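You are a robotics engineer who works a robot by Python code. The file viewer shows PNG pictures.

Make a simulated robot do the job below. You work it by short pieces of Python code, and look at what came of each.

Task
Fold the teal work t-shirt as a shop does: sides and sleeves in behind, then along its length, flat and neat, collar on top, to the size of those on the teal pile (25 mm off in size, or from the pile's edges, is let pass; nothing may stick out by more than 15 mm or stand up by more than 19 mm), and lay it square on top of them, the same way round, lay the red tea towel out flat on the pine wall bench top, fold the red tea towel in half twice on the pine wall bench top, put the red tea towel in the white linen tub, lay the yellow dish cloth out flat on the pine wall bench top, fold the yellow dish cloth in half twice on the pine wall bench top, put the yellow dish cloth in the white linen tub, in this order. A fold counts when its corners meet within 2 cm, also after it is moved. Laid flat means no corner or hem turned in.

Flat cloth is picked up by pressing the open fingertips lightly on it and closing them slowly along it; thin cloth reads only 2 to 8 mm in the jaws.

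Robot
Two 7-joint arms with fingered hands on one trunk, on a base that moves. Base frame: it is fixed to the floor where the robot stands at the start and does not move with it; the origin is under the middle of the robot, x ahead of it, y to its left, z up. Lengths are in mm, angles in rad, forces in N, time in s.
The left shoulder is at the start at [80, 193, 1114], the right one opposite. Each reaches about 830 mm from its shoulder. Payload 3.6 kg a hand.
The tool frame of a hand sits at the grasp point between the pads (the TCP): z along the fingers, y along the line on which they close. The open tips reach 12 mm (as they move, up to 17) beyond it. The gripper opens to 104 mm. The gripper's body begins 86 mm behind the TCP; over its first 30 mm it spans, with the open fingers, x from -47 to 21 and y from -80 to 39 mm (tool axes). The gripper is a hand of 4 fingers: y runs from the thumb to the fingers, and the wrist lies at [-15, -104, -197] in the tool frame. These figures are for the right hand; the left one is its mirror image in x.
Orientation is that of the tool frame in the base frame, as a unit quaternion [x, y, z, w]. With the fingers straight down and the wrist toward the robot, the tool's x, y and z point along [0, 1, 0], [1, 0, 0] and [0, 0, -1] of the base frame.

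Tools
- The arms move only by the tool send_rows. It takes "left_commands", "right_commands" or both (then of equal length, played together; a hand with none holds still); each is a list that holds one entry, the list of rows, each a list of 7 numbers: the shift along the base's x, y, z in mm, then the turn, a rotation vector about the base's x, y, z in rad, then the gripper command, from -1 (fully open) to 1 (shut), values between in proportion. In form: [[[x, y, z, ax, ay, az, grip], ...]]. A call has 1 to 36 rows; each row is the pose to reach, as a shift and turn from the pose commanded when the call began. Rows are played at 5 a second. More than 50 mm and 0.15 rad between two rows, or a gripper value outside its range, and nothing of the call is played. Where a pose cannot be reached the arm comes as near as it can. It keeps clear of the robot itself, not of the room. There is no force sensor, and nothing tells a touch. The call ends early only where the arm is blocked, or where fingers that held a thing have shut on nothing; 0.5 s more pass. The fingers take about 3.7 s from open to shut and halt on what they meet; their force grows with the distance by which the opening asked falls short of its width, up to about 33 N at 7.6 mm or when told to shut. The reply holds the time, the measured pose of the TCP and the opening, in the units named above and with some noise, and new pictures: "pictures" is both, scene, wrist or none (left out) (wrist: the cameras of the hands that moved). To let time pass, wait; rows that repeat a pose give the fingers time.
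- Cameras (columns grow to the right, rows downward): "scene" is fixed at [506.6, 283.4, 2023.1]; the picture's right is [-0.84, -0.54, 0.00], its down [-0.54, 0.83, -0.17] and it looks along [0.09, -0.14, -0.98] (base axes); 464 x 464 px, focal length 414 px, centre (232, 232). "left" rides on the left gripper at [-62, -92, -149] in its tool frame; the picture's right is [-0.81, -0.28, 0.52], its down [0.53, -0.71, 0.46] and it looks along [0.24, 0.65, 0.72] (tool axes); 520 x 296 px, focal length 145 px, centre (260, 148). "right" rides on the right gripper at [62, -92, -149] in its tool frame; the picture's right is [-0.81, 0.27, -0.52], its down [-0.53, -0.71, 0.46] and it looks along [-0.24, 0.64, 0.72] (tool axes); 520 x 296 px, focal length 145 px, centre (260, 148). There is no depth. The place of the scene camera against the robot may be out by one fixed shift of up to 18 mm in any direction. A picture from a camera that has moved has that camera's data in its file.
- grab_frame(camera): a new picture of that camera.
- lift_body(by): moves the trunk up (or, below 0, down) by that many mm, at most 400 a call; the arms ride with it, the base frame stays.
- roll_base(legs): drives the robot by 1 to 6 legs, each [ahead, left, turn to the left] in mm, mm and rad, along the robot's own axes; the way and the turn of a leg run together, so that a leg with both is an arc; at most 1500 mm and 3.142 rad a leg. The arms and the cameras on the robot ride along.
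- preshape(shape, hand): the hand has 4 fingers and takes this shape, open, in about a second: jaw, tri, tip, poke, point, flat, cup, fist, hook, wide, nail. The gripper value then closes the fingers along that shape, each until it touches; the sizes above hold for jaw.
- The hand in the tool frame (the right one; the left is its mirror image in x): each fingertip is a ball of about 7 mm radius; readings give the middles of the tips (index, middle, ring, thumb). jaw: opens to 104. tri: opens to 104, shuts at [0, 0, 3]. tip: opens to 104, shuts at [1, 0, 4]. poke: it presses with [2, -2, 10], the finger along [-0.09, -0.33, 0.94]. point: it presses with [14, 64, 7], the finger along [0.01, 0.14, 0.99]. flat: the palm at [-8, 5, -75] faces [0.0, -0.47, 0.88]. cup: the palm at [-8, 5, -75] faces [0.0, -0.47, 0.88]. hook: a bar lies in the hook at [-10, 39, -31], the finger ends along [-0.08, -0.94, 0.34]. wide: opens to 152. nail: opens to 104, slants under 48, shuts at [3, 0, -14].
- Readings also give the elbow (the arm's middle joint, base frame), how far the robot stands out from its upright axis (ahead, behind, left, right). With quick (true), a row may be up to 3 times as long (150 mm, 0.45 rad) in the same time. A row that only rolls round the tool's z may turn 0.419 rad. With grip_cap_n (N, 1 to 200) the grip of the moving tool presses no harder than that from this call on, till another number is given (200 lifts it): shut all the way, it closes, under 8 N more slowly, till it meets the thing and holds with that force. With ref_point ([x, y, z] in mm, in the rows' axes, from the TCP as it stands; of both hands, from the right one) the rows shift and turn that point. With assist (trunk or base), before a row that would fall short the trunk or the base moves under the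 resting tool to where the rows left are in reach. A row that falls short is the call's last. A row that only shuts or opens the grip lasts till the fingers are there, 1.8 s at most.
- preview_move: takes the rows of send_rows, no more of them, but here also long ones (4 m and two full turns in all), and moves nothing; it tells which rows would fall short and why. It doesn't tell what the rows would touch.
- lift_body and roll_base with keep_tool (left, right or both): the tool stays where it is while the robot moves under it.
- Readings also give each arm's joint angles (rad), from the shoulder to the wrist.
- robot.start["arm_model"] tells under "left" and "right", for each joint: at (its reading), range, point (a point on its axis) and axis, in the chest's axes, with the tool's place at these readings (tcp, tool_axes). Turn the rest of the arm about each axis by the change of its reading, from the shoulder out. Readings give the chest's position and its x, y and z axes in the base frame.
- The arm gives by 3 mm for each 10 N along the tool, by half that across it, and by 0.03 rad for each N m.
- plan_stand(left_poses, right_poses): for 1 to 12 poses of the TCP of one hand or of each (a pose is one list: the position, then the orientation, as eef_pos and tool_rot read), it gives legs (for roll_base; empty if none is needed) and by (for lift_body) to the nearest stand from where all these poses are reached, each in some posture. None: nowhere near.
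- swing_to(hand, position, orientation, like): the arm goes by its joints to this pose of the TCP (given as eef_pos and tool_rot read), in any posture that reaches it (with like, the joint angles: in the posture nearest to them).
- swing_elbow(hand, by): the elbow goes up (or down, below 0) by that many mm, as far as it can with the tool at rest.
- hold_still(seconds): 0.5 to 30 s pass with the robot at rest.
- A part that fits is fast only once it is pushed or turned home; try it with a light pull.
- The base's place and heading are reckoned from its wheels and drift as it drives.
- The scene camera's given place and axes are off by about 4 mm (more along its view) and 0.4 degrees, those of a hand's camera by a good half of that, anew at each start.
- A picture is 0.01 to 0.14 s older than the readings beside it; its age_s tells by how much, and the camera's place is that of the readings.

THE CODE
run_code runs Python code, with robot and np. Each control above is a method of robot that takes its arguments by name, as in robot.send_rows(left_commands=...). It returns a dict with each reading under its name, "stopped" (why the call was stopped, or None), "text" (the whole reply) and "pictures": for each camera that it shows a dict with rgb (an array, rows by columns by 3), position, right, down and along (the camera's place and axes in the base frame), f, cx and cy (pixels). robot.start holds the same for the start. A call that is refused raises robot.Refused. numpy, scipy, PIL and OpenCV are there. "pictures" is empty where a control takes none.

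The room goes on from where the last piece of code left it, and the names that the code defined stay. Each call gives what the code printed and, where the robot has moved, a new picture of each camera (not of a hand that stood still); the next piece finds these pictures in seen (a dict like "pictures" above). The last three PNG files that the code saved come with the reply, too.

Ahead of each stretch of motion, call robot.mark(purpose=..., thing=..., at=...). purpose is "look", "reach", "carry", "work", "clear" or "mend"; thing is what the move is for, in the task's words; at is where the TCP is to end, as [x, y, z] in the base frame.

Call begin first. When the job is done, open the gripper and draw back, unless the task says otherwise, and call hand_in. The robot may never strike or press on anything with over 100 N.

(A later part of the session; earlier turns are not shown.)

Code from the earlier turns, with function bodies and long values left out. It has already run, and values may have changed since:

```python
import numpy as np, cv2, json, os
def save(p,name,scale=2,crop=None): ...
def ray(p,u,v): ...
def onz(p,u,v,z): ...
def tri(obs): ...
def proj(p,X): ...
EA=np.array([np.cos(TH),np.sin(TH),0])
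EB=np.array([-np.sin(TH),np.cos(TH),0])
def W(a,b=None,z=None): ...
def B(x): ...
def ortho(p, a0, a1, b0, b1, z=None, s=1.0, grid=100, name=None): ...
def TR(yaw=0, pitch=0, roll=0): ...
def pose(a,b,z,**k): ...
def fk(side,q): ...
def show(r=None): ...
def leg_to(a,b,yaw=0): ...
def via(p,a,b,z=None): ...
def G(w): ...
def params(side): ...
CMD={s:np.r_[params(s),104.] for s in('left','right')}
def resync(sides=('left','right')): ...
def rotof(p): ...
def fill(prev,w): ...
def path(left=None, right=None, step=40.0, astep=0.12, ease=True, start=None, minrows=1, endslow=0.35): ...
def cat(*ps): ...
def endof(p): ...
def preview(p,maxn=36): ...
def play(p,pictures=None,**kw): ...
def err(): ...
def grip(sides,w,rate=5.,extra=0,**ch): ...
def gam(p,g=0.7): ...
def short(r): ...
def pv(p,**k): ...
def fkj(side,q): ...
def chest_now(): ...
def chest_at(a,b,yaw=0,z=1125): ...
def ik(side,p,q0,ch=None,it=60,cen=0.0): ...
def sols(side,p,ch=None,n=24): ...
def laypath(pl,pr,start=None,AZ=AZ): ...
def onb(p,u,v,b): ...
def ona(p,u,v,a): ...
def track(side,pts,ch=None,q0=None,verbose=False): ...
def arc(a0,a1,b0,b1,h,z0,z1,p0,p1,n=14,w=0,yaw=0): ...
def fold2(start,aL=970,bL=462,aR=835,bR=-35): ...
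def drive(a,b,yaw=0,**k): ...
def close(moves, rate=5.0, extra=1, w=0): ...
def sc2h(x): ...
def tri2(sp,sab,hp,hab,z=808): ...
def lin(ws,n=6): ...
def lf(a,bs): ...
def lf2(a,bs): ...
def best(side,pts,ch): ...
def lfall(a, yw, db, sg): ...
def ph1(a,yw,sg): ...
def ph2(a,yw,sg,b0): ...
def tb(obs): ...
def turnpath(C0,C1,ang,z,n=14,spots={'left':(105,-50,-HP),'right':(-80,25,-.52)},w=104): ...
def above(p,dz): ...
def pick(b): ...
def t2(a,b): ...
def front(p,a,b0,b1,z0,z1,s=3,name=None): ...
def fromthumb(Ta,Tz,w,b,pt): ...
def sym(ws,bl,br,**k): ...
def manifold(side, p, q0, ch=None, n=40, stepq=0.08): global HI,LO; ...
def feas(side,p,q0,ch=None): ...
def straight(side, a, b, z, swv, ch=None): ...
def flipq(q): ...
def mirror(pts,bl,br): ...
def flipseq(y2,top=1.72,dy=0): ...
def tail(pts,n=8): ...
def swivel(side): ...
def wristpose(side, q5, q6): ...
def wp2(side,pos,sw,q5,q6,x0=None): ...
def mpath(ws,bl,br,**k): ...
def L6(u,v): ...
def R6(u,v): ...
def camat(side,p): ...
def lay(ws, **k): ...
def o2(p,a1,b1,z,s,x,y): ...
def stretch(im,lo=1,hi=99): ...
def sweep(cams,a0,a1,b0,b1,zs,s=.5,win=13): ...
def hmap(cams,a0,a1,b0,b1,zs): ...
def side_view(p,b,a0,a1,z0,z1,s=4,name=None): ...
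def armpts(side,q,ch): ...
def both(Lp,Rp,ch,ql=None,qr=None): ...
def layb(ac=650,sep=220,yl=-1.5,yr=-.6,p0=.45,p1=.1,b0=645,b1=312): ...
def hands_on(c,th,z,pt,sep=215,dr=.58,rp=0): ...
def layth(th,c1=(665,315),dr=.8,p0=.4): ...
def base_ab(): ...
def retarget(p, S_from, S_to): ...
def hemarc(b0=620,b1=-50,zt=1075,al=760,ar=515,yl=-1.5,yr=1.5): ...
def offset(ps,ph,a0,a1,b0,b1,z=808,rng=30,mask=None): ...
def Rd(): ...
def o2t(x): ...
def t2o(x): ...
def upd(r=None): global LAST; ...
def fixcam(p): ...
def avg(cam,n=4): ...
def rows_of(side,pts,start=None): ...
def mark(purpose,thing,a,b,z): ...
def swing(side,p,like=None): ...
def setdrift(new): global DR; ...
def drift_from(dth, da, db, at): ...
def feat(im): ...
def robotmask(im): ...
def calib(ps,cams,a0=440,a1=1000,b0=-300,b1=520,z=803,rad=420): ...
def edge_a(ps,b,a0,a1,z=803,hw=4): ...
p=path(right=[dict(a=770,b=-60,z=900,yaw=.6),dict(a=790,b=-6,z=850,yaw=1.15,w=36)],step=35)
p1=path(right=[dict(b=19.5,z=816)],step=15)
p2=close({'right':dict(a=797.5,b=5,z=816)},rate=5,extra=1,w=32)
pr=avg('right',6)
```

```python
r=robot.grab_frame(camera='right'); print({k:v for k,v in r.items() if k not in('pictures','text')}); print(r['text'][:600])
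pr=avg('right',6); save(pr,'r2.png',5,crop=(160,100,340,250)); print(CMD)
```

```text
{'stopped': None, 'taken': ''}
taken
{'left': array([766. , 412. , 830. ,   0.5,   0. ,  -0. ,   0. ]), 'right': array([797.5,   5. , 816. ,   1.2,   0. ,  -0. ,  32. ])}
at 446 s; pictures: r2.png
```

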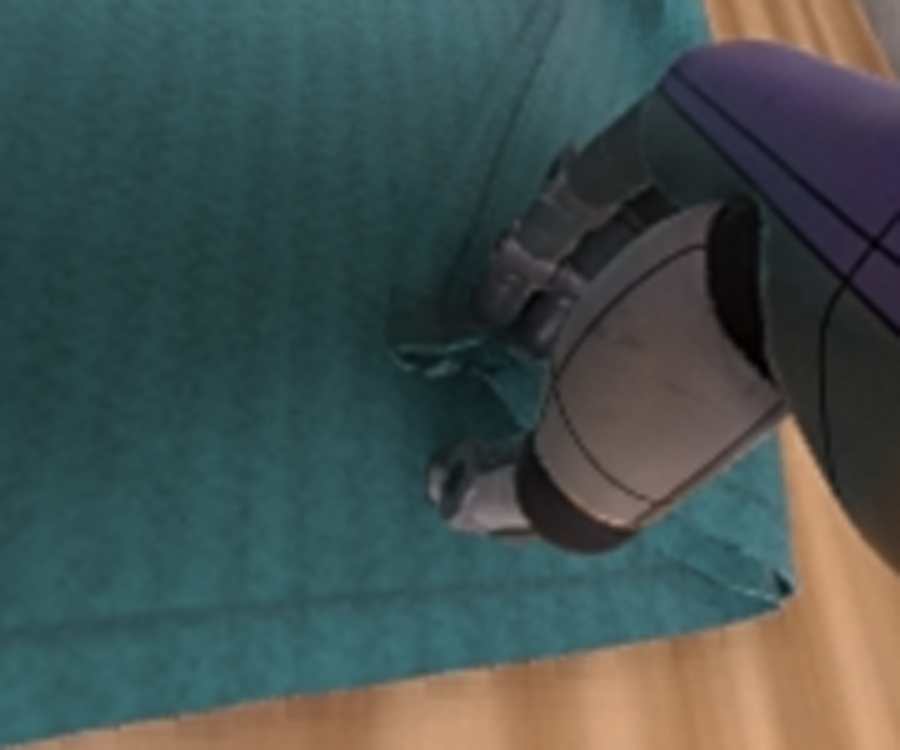

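```python
p2=close({'right':dict(a=803.5,b=18,z=820)},rate=5,extra=1); p2['right'][:,2]=820
play(p2,grip_cap_n=16); show()
play(path(right=[dict(z=842,b=8)],step=15)); show()
pr=avg('right',4); save(pr,'r.png',2)
```

```text
left abz [763.5 411.3 829.8] w 10.7 y [0.88, 0.48, 0.01] z [0.01, -0.0, -1.0] q [0.91, 0.24, -0.43, 2.01, -0.14, -1.85, 0.86] elb [459.5 511.1 871. ]
right abz [803.5  18.1 818.9] w 9.9 y [0.41, 0.91, 0.02] z [0.01, 0.02, -1.0] q [1.16, 0.57, -0.27, 1.38, 1.22, -1.52, -0.96] elb [ 492.3 -100.3  946. ]
base ab [240.8 258.3] head -0.011 chest [ 298.9  257.5 1153.9] travel [-377.0, 159.0] t 448.4 stopped None
left abz [763.5 411.3 829.8] w 10.7 y [0.88, 0.48, 0.01] z [0.01, -0.0, -1.0] q [0.91, 0.24, -0.43, 2.01, -0.14, -1.85, 0.86] elb [459.5 511.1 871. ]
right abz [802.9   7.7 840.6] w 7.0 y [0.41, 0.91, 0.02] z [0.01, 0.02, -1.0] q [1.18, 0.6, -0.26, 1.39, 1.24, -1.57, -0.94] elb [ 495.4 -106.6  955. ]
base ab [240.8 258.3] head -0.011 chest [ 298.9  257.5 1153.9] travel [-377.0, 159.0] t 449.5 stopped None
at 450 s; pictures: scene, right, r.png
```

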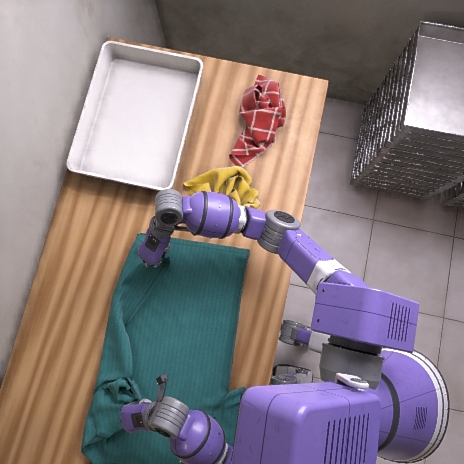

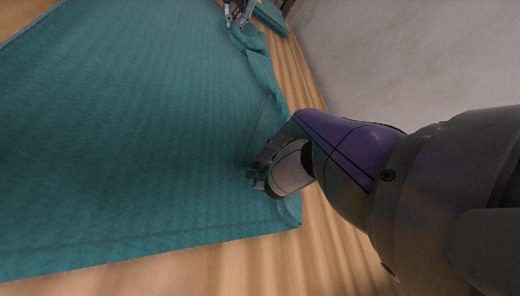

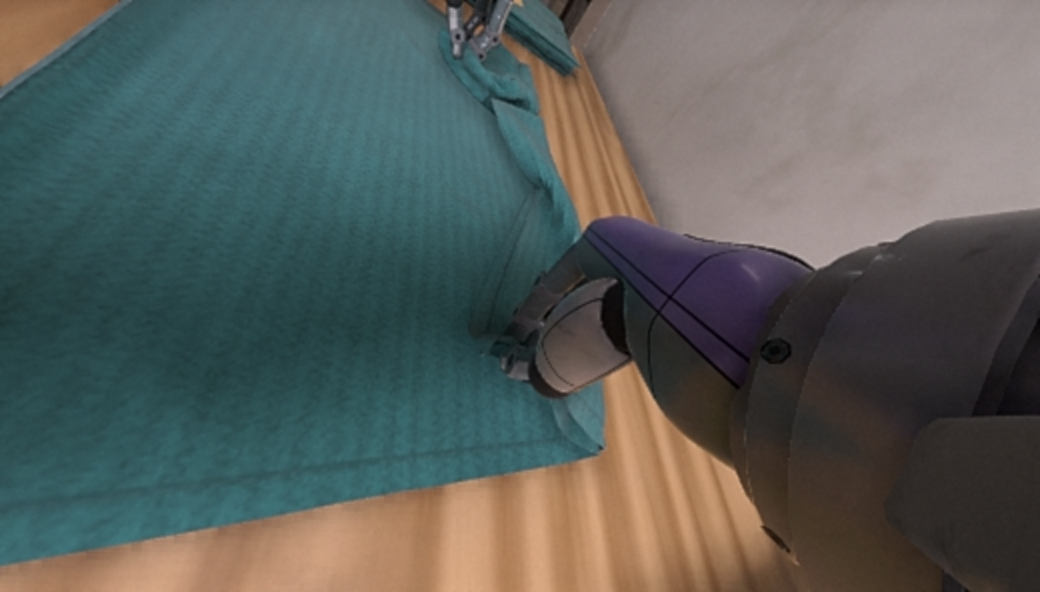

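```python
ortho(pr,640,920,-100,180,804,3,20,'o2.png')
ps=avg('scene',6); ortho(ps,520,960,-100,300,805,2,20,'o.png')
```

```text
at 450 s; pictures: o2.png, o.png
```

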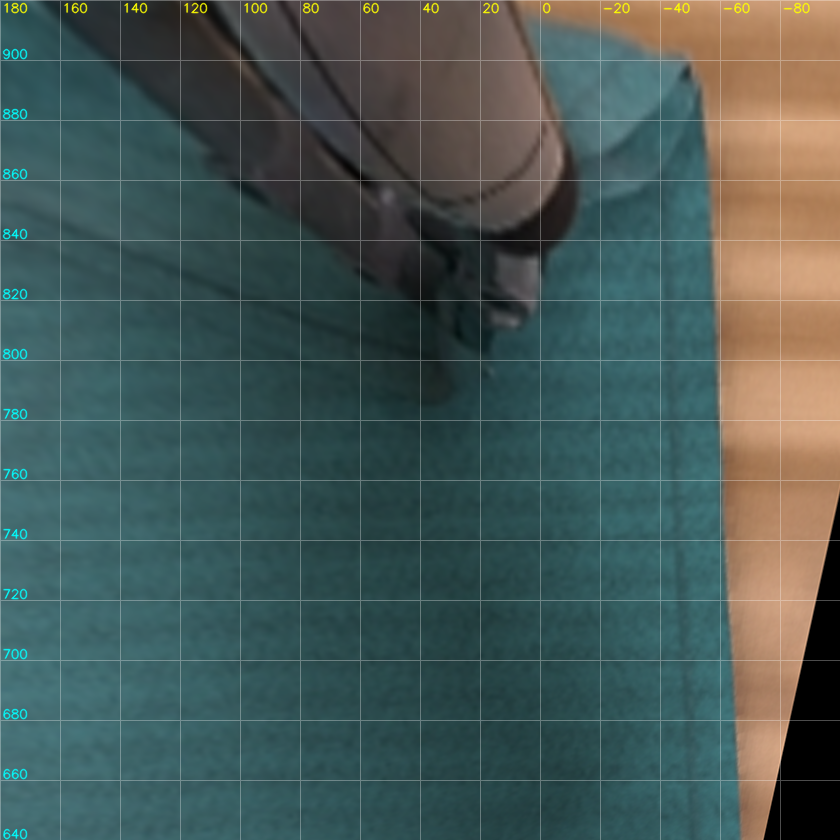

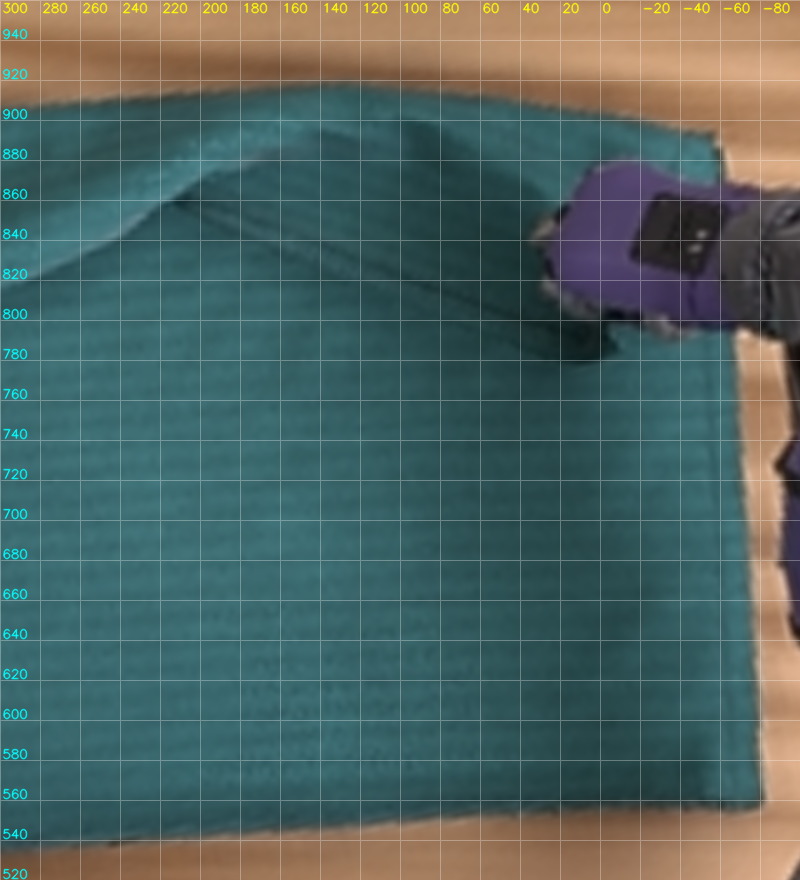

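```python
mark('mend','teal work t-shirt',820,-38,824)
p=path(right=[dict(a=830,b=-18,z=868,yaw=1.3),dict(a=842,b=-38,z=862,yaw=1.45),dict(a=820,b=-38,z=825,yaw=1.5)],step=22)
print(pv(p)); play(p); show()
ps=avg('scene',6); ortho(ps,380,1060,-150,660,805,1.4,50,'o.png')
pr=avg('right',4); save(pr,'r.png',2)
for b in (540,500,460,420,380,340,300,240,180,120,60,0,-40): print(b,edge_a(ps,b,860,990,z=807))
```

```text
7 rows: every row is in reach
left abz [763.5 411.3 829.9] w 10.7 y [0.88, 0.48, 0.01] z [0.01, -0.0, -1.0] q [0.91, 0.24, -0.43, 2.01, -0.14, -1.85, 0.86] elb [459.5 511.1 871. ]
right abz [820.2 -38.3 823.7] w 6.0 y [0.08, 1.0, 0.02] z [-0.0, 0.02, -1.0] q [1.44, 0.55, -0.36, 0.86, 1.3, -1.72, -1.52] elb [ 543.2  -93.2 1001. ]
base ab [240.8 258.3] head -0.011 chest [ 298.8  257.4 1153.9] travel [-377.0, 159.0] t 451.6 stopped None
540 [895.5]
500 [898.7]
460 [899.6]
420 [895.8]
380 [896.2]
340 [897.2]
300 [899.1]
240 [900.7]
180 [900.6]
120 [900.8]
60 [901.5]
0 [904.4]
-40 [907.0, 885.1]
at 452 s; pictures: scene, right, o.png, r.png
```

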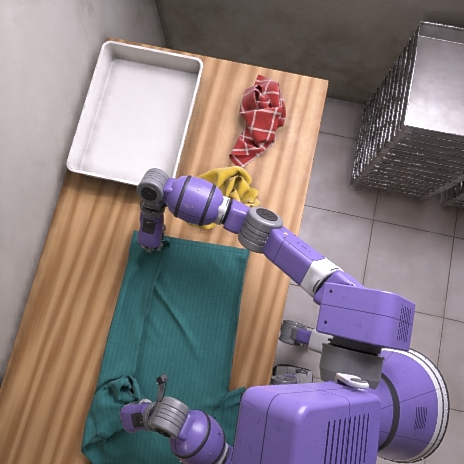

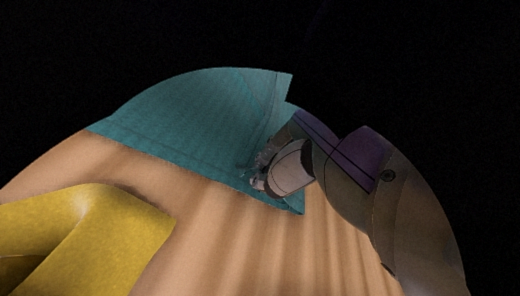

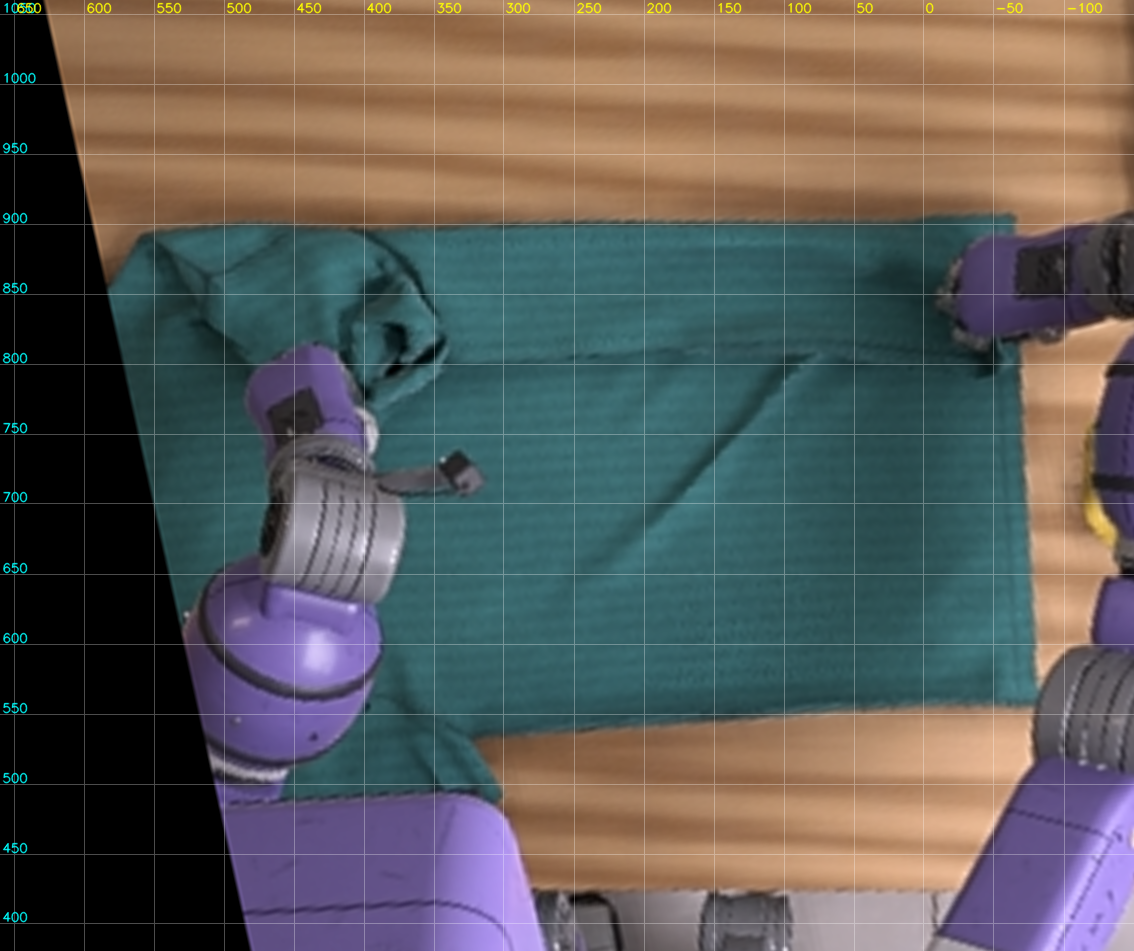

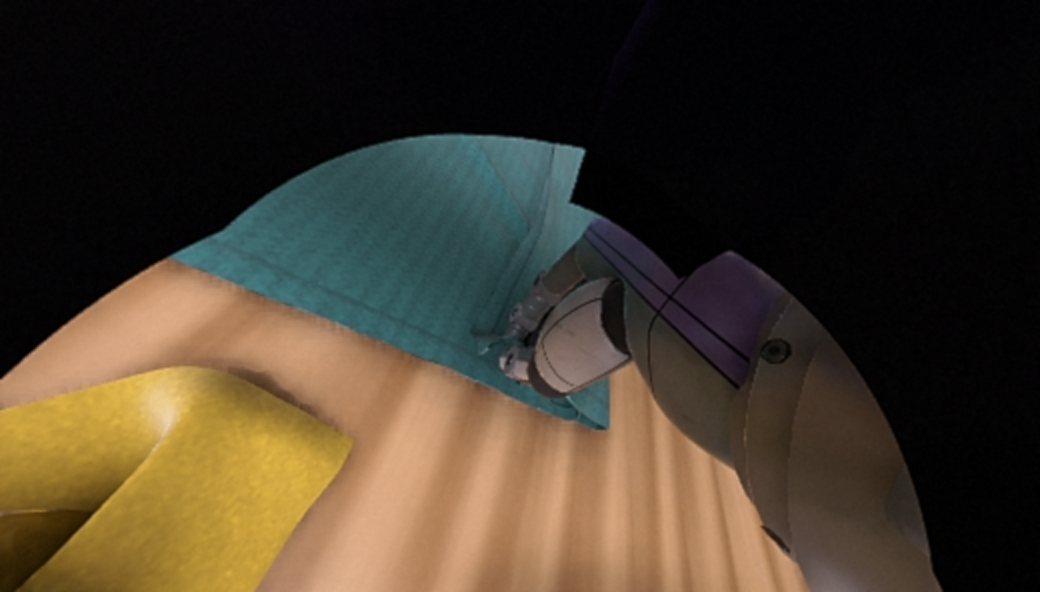

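```python
mark('clear','teal work t-shirt',700,-60,920)
p1=path(left=[dict(z=824)],right=[dict(z=818.5)],step=15)
yl=CMD['left'][3]
p2=close({'left':dict(a=766-20*np.cos(yl),b=412-20*np.sin(yl),z=824),'right':dict(a=818.5,b=-58,z=818.5)},rate=7,extra=1,w=44)
p2['left'][:,2]=824;p2['right'][:,2]=818.5
p3=path(left=[dict(z=870),dict(a=745,b=470,z=915,yaw=.1)],right=[dict(z=865,b=-60),dict(a=700,b=-70,z=930,yaw=.7)],start=endof(p2),step=35)
play(cat(p1,p2,p3)); show()
ps=avg('scene',6); pl=avg('left',4); save(pl,'l.png',2)
ortho(ps,380,1060,-150,660,805,1.4,50,'o.png')
ortho(pl,660,940,290,600,812,3,20,'o2.png')
```

```text
left abz [742.6 469.4 915.1] w 42.9 y [1.0, 0.1, 0.01] z [0.01, -0.0, -1.0] q [0.94, 0.21, -0.02, 2.22, 0.15, -1.98, 0.22] elb [469.6 512.9 877. ]
right abz [699.5 -70.2 928.7] w 42.6 y [0.77, 0.64, 0.02] z [0.02, 0.01, -1.0] q [0.75, 0.97, 0.15, 1.97, 1.36, -1.51, -0.35] elb [ 378.2 -194.9  982. ]
base ab [240.9 258.2] head -0.011 chest [ 298.8  257.6 1154.2] travel [-377.0, 159.0] t 456.2 stopped None
at 456 s; pictures: scene, right, left, l.png, o.png, o2.png
```

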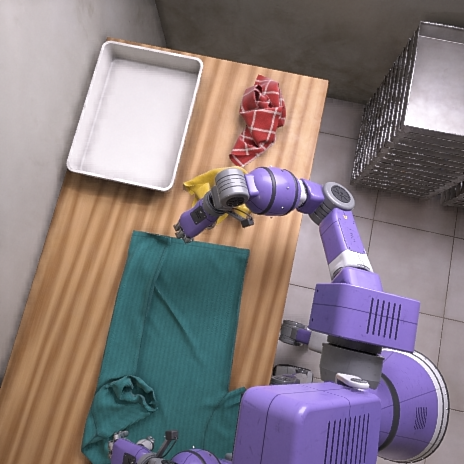

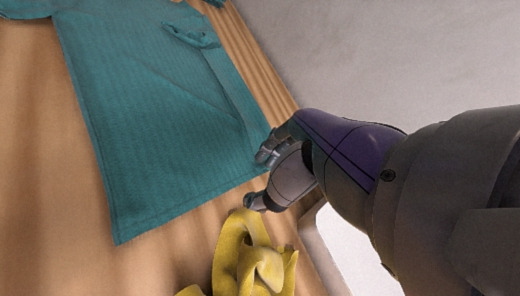

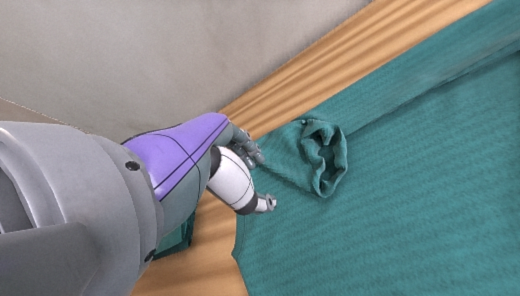

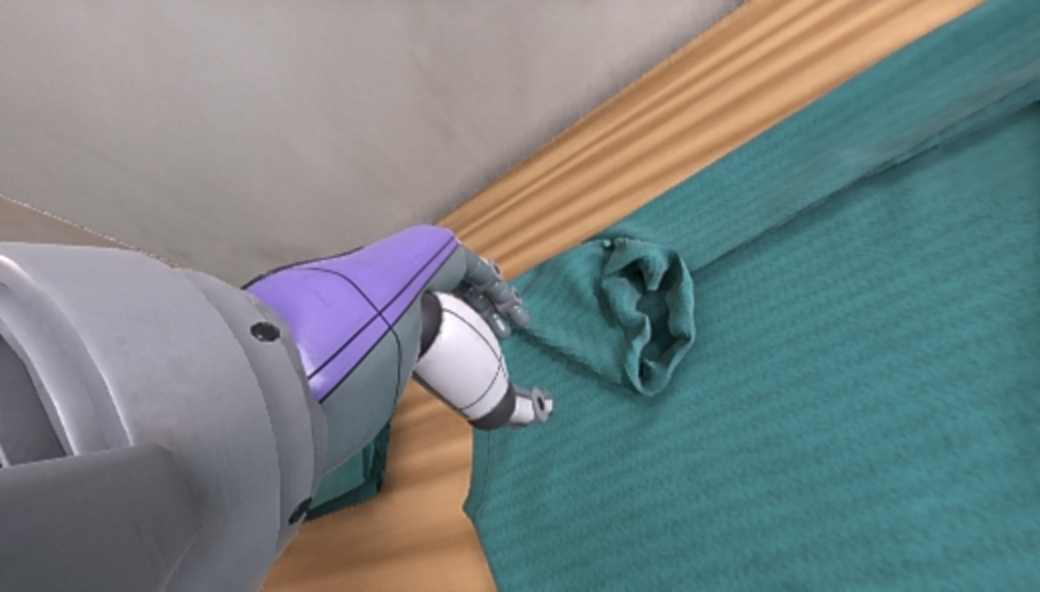

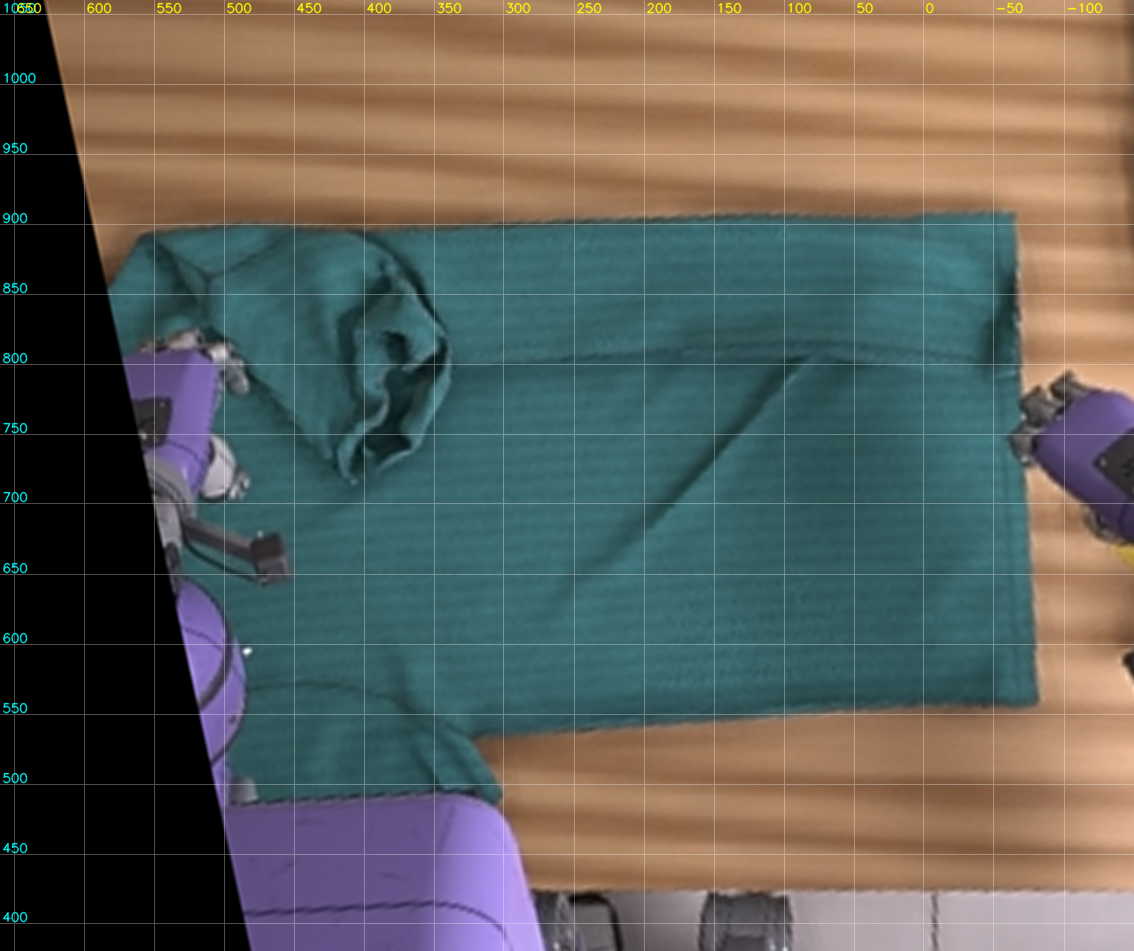

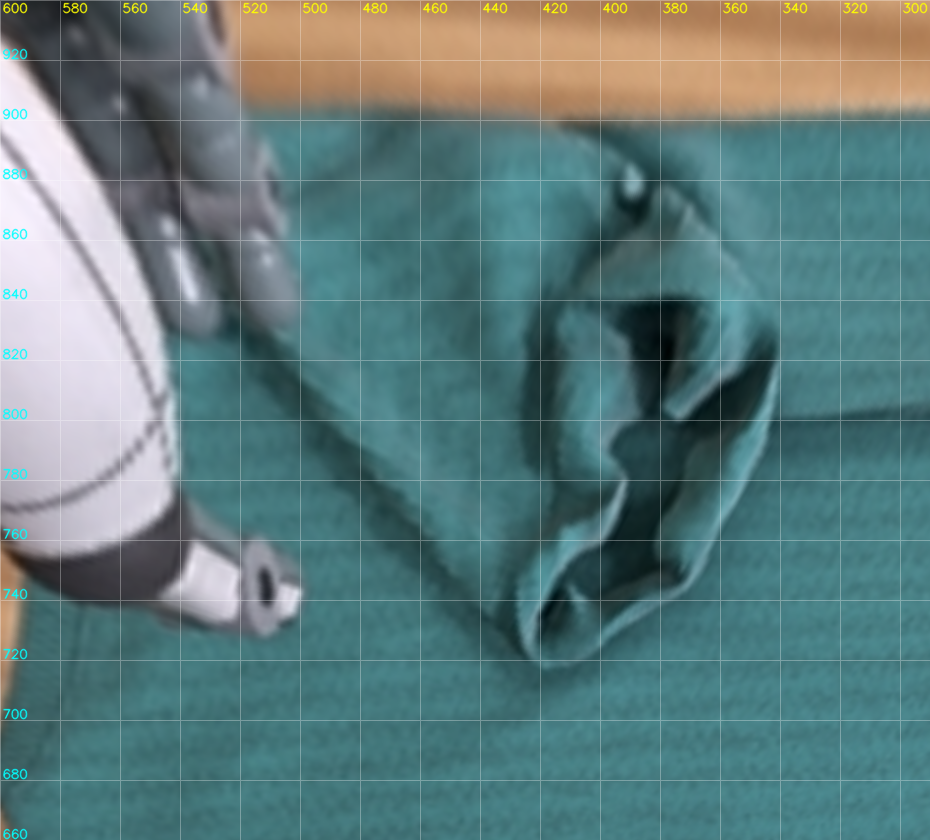

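```python
def fromfing(side,a,b,zb,yaw,pt,w):
    # pose whose middle fingertip is over (a,b) with its underside at zb
    p=np.array([0,0,0,yaw,pt,0,w],float); off=rotof(p).apply([11 if side=='left' else -11,w/2+7,4])
    o=np.array([off@EA,off@EB,off[2]]); p[:3]=np.array([a,b,zb+7])-o; return tuple(p)
F=lambda a,b,z,y=.5:fromfing('left',a,b,z,y,-.3,60)
mark('work','teal work t-shirt',720,340,815)
ws=[F(850,425,870),F(852,412,828),F(838,402,814),F(790,372,810),F(745,343,808),F(722,328,808),F(725,345,850),
    F(800,440,860),F(812,450,826),F(795,440,811),F(740,412,808),F(680,382,806.5),F(660,372,806.5),F(670,400,870,.3)]
p=path(left=ws,step=24); print(pv(p))
```

```text
35 rows: every row is in reach
at 456 s; pictures: scene
```

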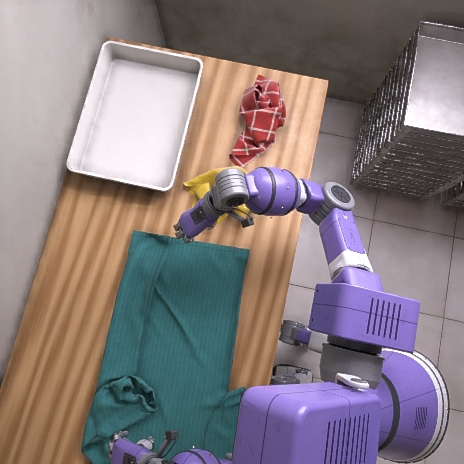

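```python
p=path(left=ws[:7]+[F(790,430,868)],step=24); play(p); show()
ps=avg('scene',4); pl=avg('left',4); save(pl,'l.png',2)
ortho(pl,640,940,270,560,810,3,20,'o2.png')
```

```text
left abz [762.9 404.1 889.9] w 59.3 y [0.84, 0.46, -0.3] z [-0.27, -0.14, -0.95] q [1.7, 0.72, -1.16, 1.86, 0.97, -1.77, 1.49] elb [ 558.1  631.9 1057. ]
right abz [699.8 -70.1 928.9] w 42.6 y [0.77, 0.64, 0.02] z [0.01, 0.01, -1.0] q [0.76, 0.97, 0.14, 1.97, 1.36, -1.52, -0.35] elb [ 379.1 -195.2  981. ]
base ab [240.9 258.2] head -0.011 chest [ 298.9  257.5 1153.8] travel [-377.0, 159.0] t 460.9 stopped None
at 461 s; pictures: scene, left, l.png, o2.png
```

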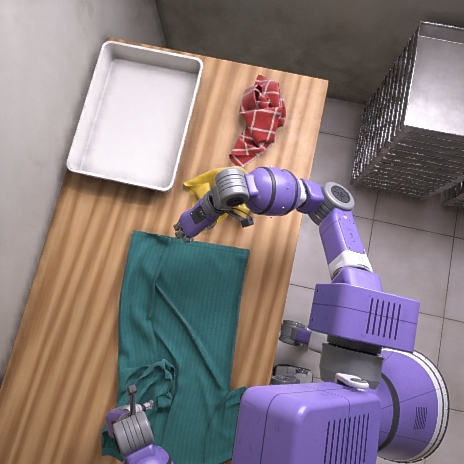

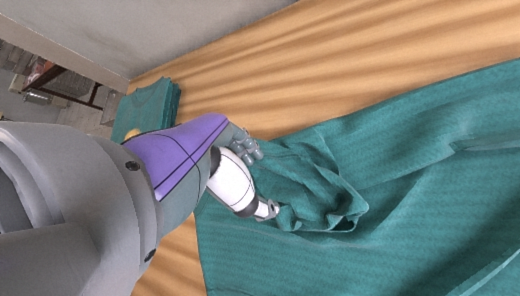

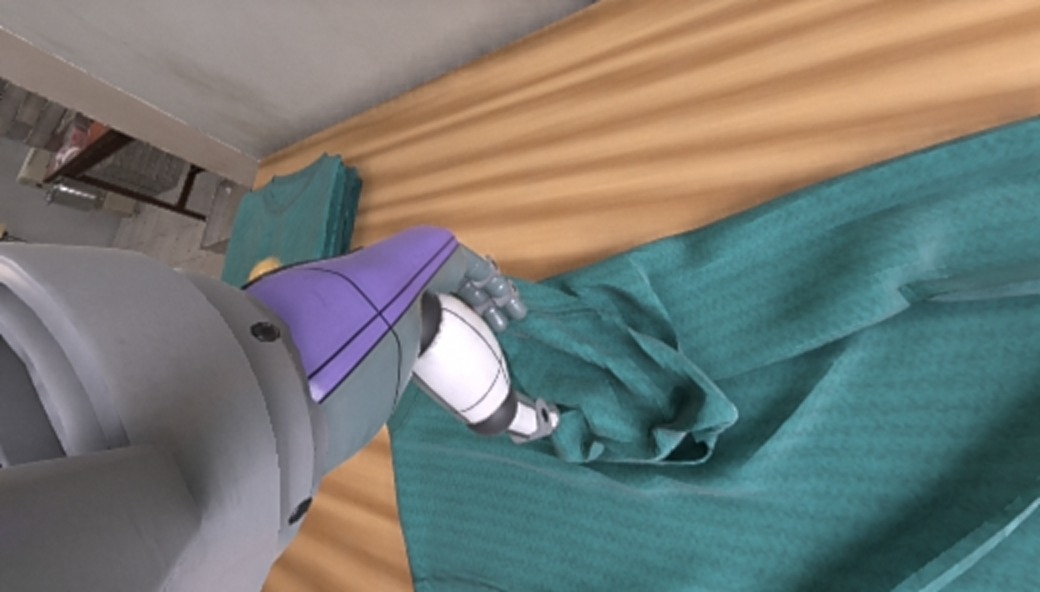

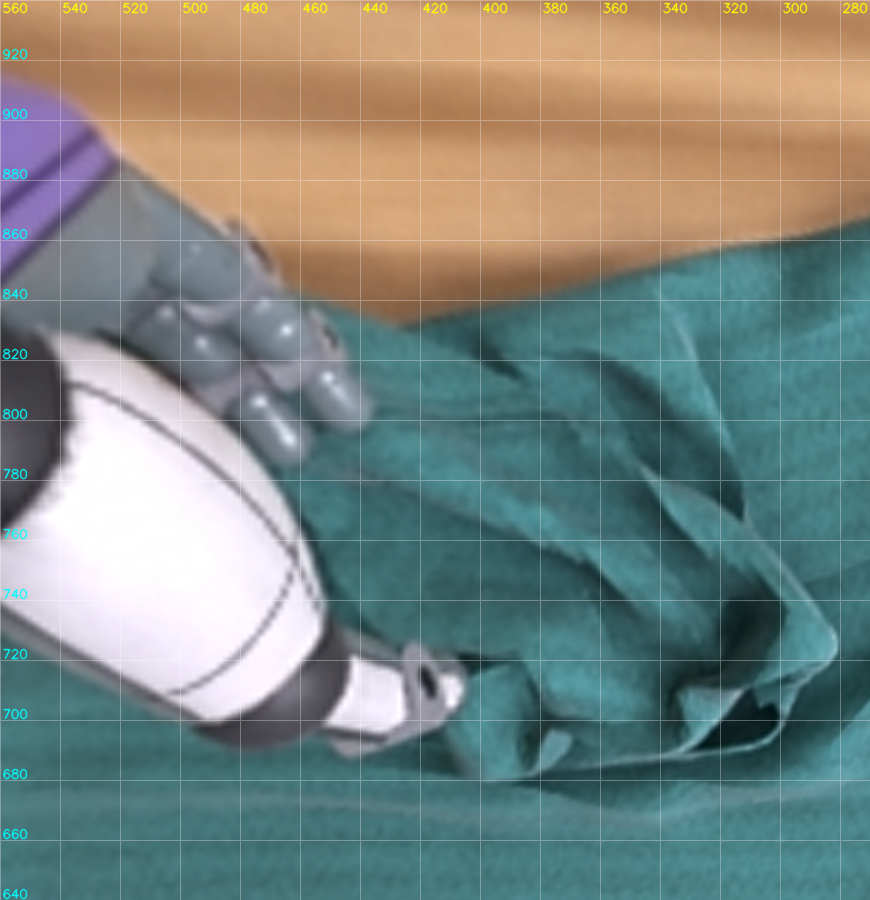

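```python
ps=avg('scene',6); ortho(ps,380,1060,-150,660,805,1.4,50,'o.png')
pr=avg('right',6); save(pr,'r.png',4,crop=(0,0,280,180))
ortho(pl,500,960,200,660,806,2,20,'o2.png')
```

```text
at 461 s; pictures: o.png, r.png, o2.png
```

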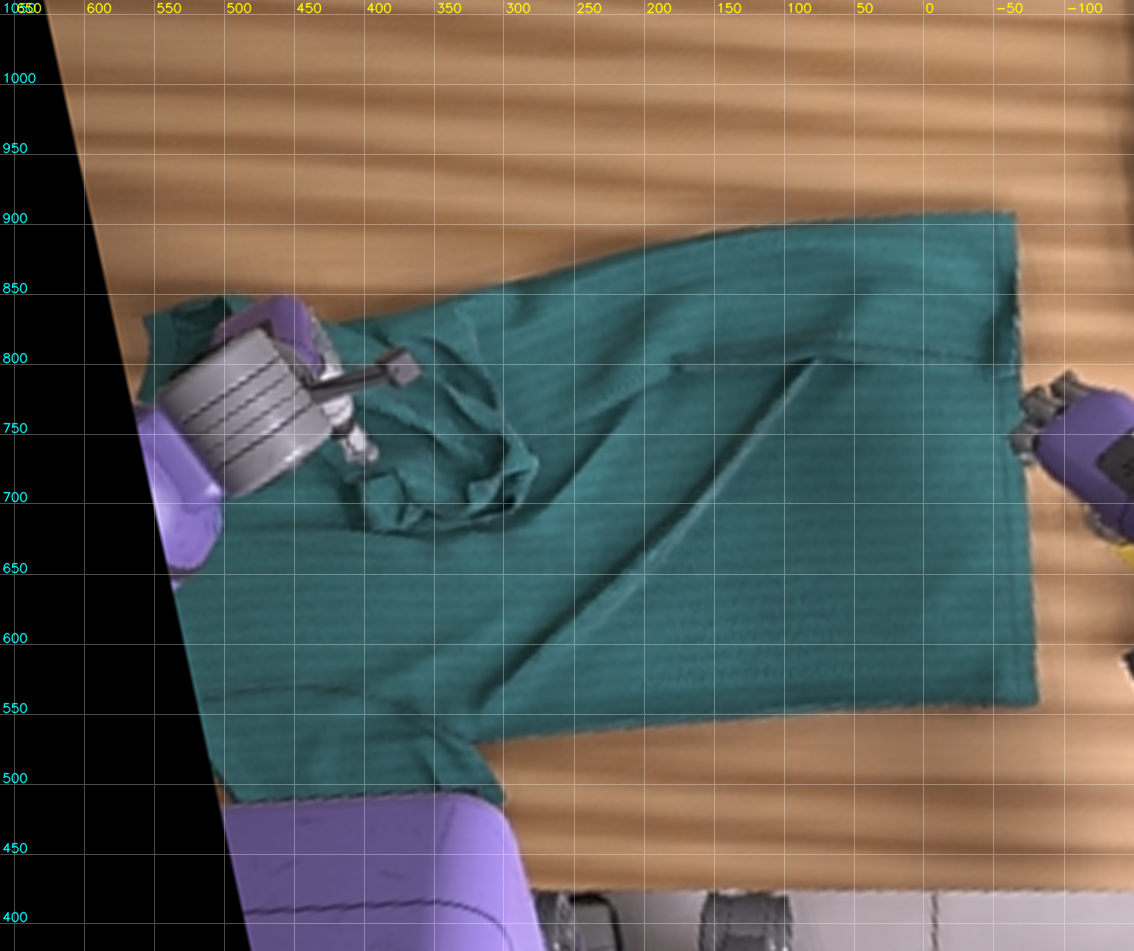

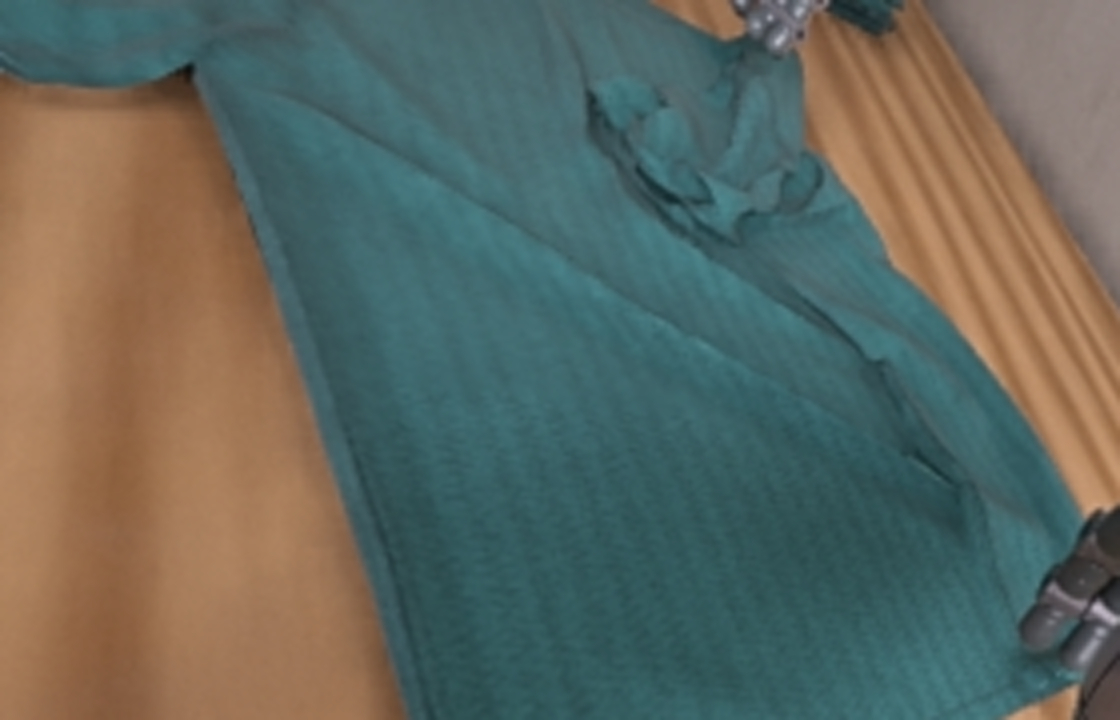

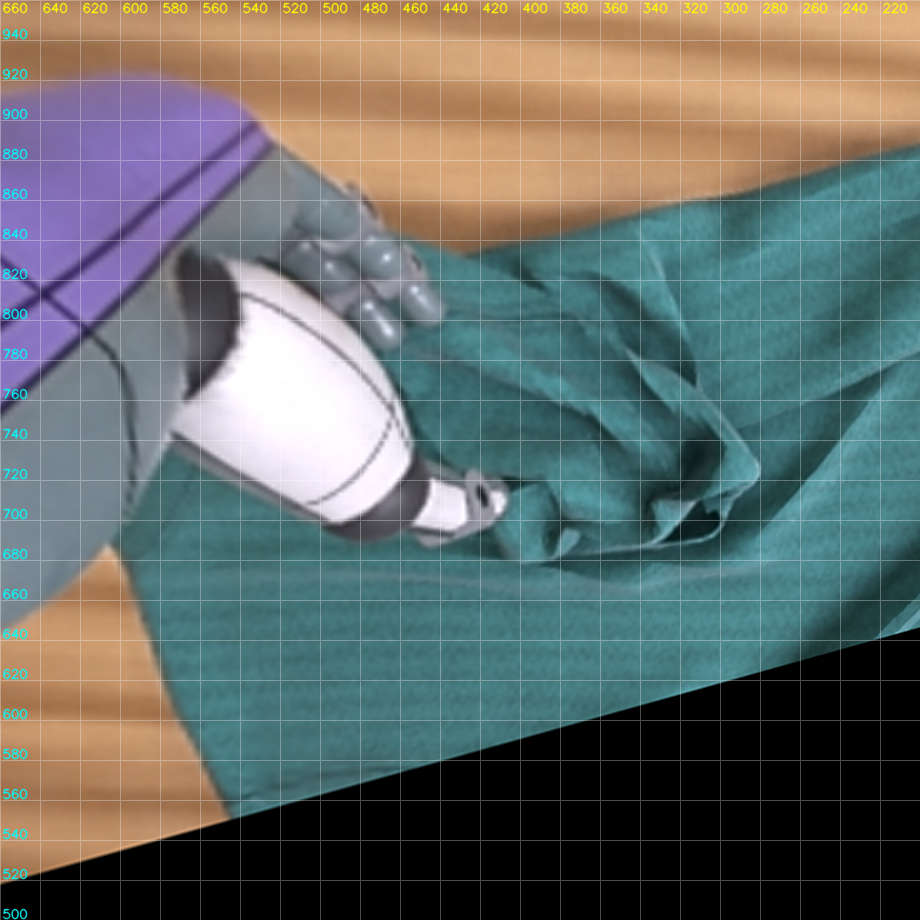

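```python
mark('mend','teal work t-shirt',884,494,814)
p=path(left=[dict(a=795,b=430,z=880,yaw=0,pitch=-.1,w=30),dict(a=812,b=440,z=845,yaw=-.45,pitch=.015,w=14),dict(z=814)],step=25)
p2=path(left=[dict(a=884,b=494)],start=endof(p),step=16)
print(pv(cat(p,p2))); play(p); show(); play(p2); show()
ps=avg('scene',6); ortho(ps,380,1060,-150,660,805,1.4,50,'o.png')
pl=avg('left',4); save(pl,'l.png',2)
```

```text
20 rows: every row is in reach
left abz [810.3 438.7 818. ] w 9.6 y [0.9, -0.44, 0.02] z [0.02, -0.01, -1.0] q [1.52, 0.94, -1.23, 1.77, 0.96, -0.89, 0.45] elb [ 499.8  684.2 1041. ]
right abz [699.3 -70.3 929.2] w 42.6 y [0.77, 0.64, 0.02] z [0.02, 0.01, -1.0] q [0.76, 0.97, 0.14, 1.97, 1.36, -1.51, -0.35] elb [ 379.1 -195.2  982. ]
base ab [240.8 258.3] head -0.011 chest [ 298.2  257.3 1154. ] travel [-377.0, 159.0] t 463.8 stopped None
left abz [881.1 491.4 818.3] w 7.3 y [0.9, -0.44, 0.01] z [0.01, -0.01, -1.0] q [1.61, 0.85, -1.22, 1.37, 1.23, -0.83, 0.06] elb [ 526.6  663.6 1047. ]
right abz [699.2 -70.5 929.2] w 42.6 y [0.77, 0.64, 0.02] z [0.02, 0.01, -1.0] q [0.76, 0.97, 0.14, 1.97, 1.36, -1.52, -0.35] elb [ 379.1 -195.2  981. ]
base ab [240.9 258.2] head -0.011 chest [ 298.2  257.1 1153.2] travel [-377.0, 159.0] t 465.8 stopped None
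at 467 s; pictures: scene, left, o.png, l.png
```

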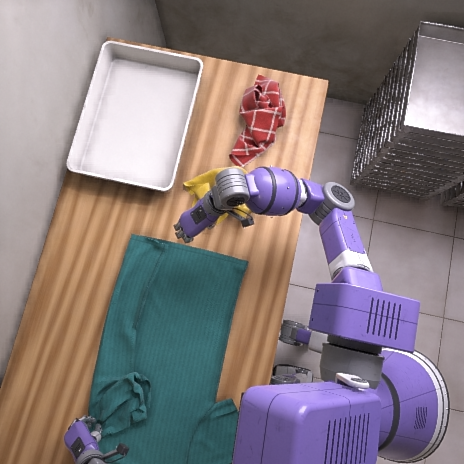

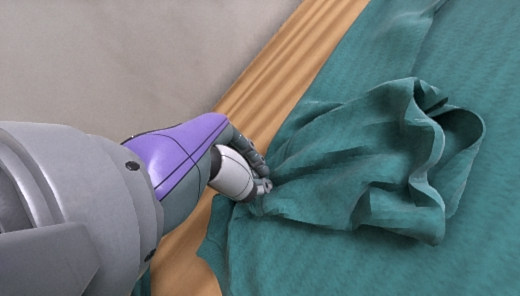

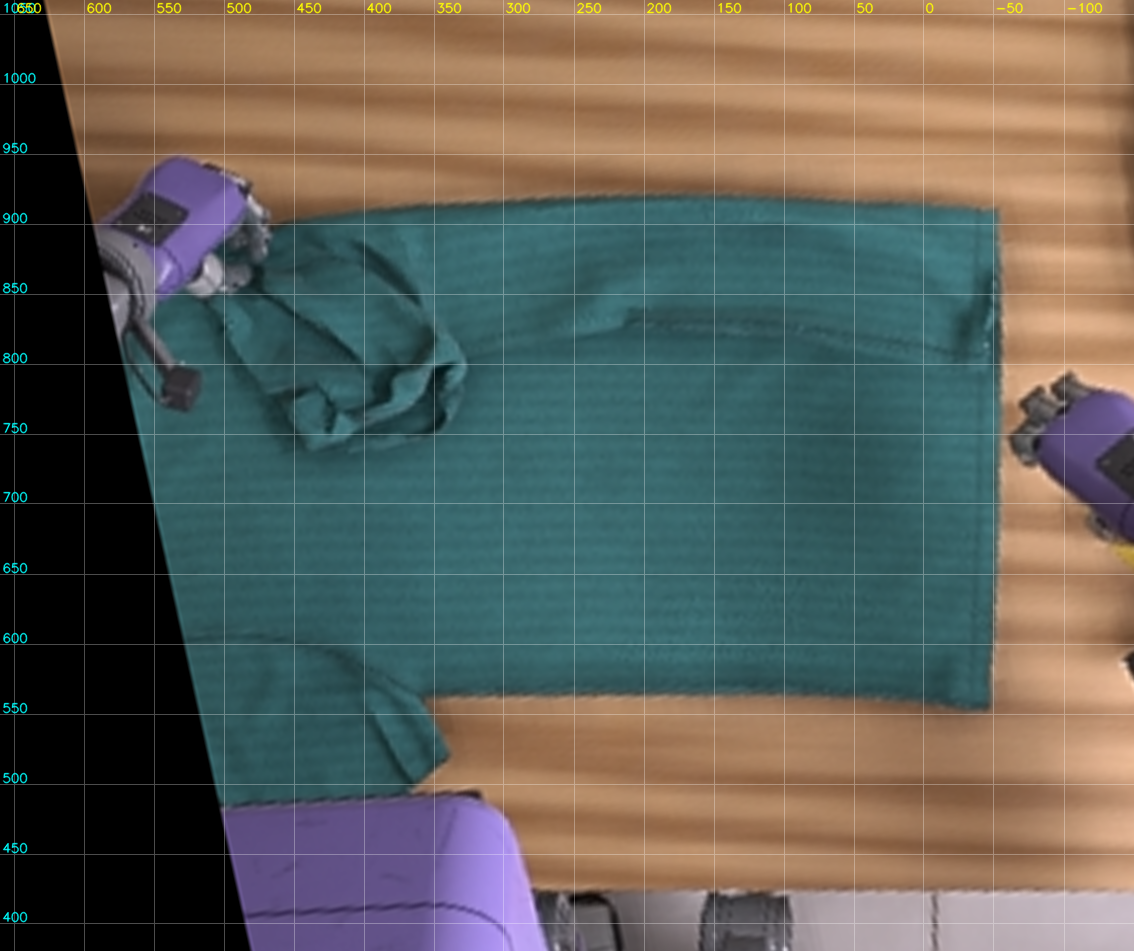

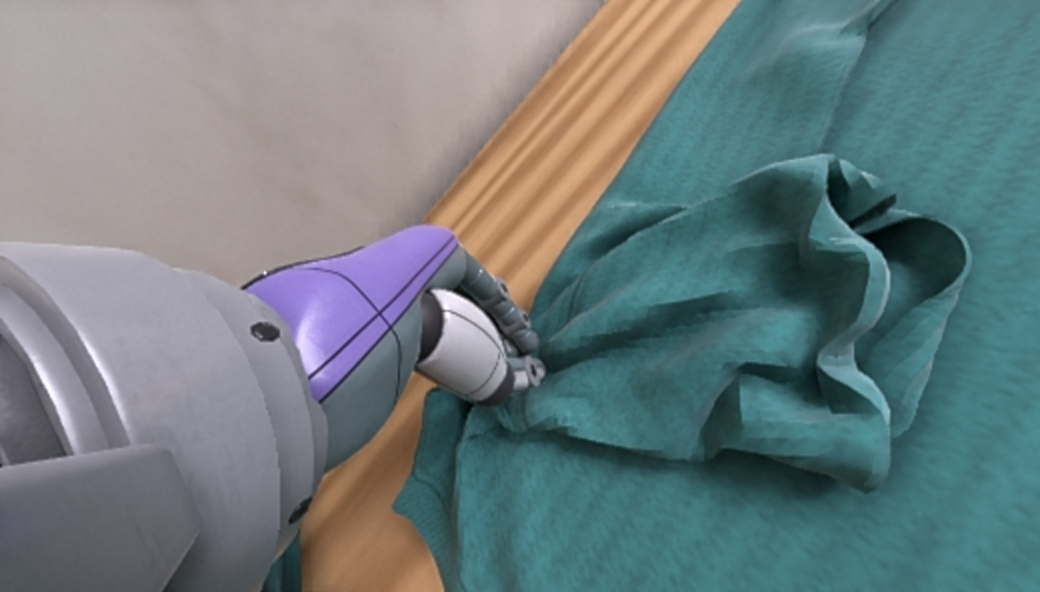

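```python
mark('mend','teal work t-shirt',750,450,865)
p=path(left=[dict(z=860,w=30),dict(a=810,b=470,z=885,yaw=-.1,w=40),dict(a=755,b=455,z=872,yaw=.2,w=40)],
       right=[dict(a=730,b=-62,z=915,yaw=.85),dict(a=785,b=-52,z=885,yaw=1.1),dict(a=822,b=-42,z=855,yaw=1.3,w=36)],step=32)
print(pv(p)); play(p); show()
ps=avg('scene',4); pl=avg('left',6); pr=avg('right',6)
save(pl,'l.png',5,crop=(200,90,400,250)); ortho(pl,600,960,300,700,806,2.4,20,'o2.png'); ortho(pr,740,940,-110,90,806,4,20,'o3.png')
```

```text
9 rows: every row is in reach
left abz [752.3 453.8 872.2] w 40.0 y [0.98, 0.2, 0.01] z [0.01, 0.0, -1.0] q [1.59, 1.0, -1.24, 2.16, 0.66, -1.47, 1.34] elb [ 495.   695.3 1059. ]
right abz [821.9 -41.5 854.1] w 36.1 y [0.27, 0.96, 0.02] z [0.0, 0.02, -1.0] q [1.39, 0.64, -0.37, 1.07, 1.36, -1.64, -1.24] elb [ 525.1 -115.6  998. ]
base ab [240.8 258.3] head -0.011 chest [ 299.   257.5 1153.1] travel [-377.0, 159.0] t 469.0 stopped None
at 469 s; pictures: scene, right, left, l.png, o2.png, o3.png
```

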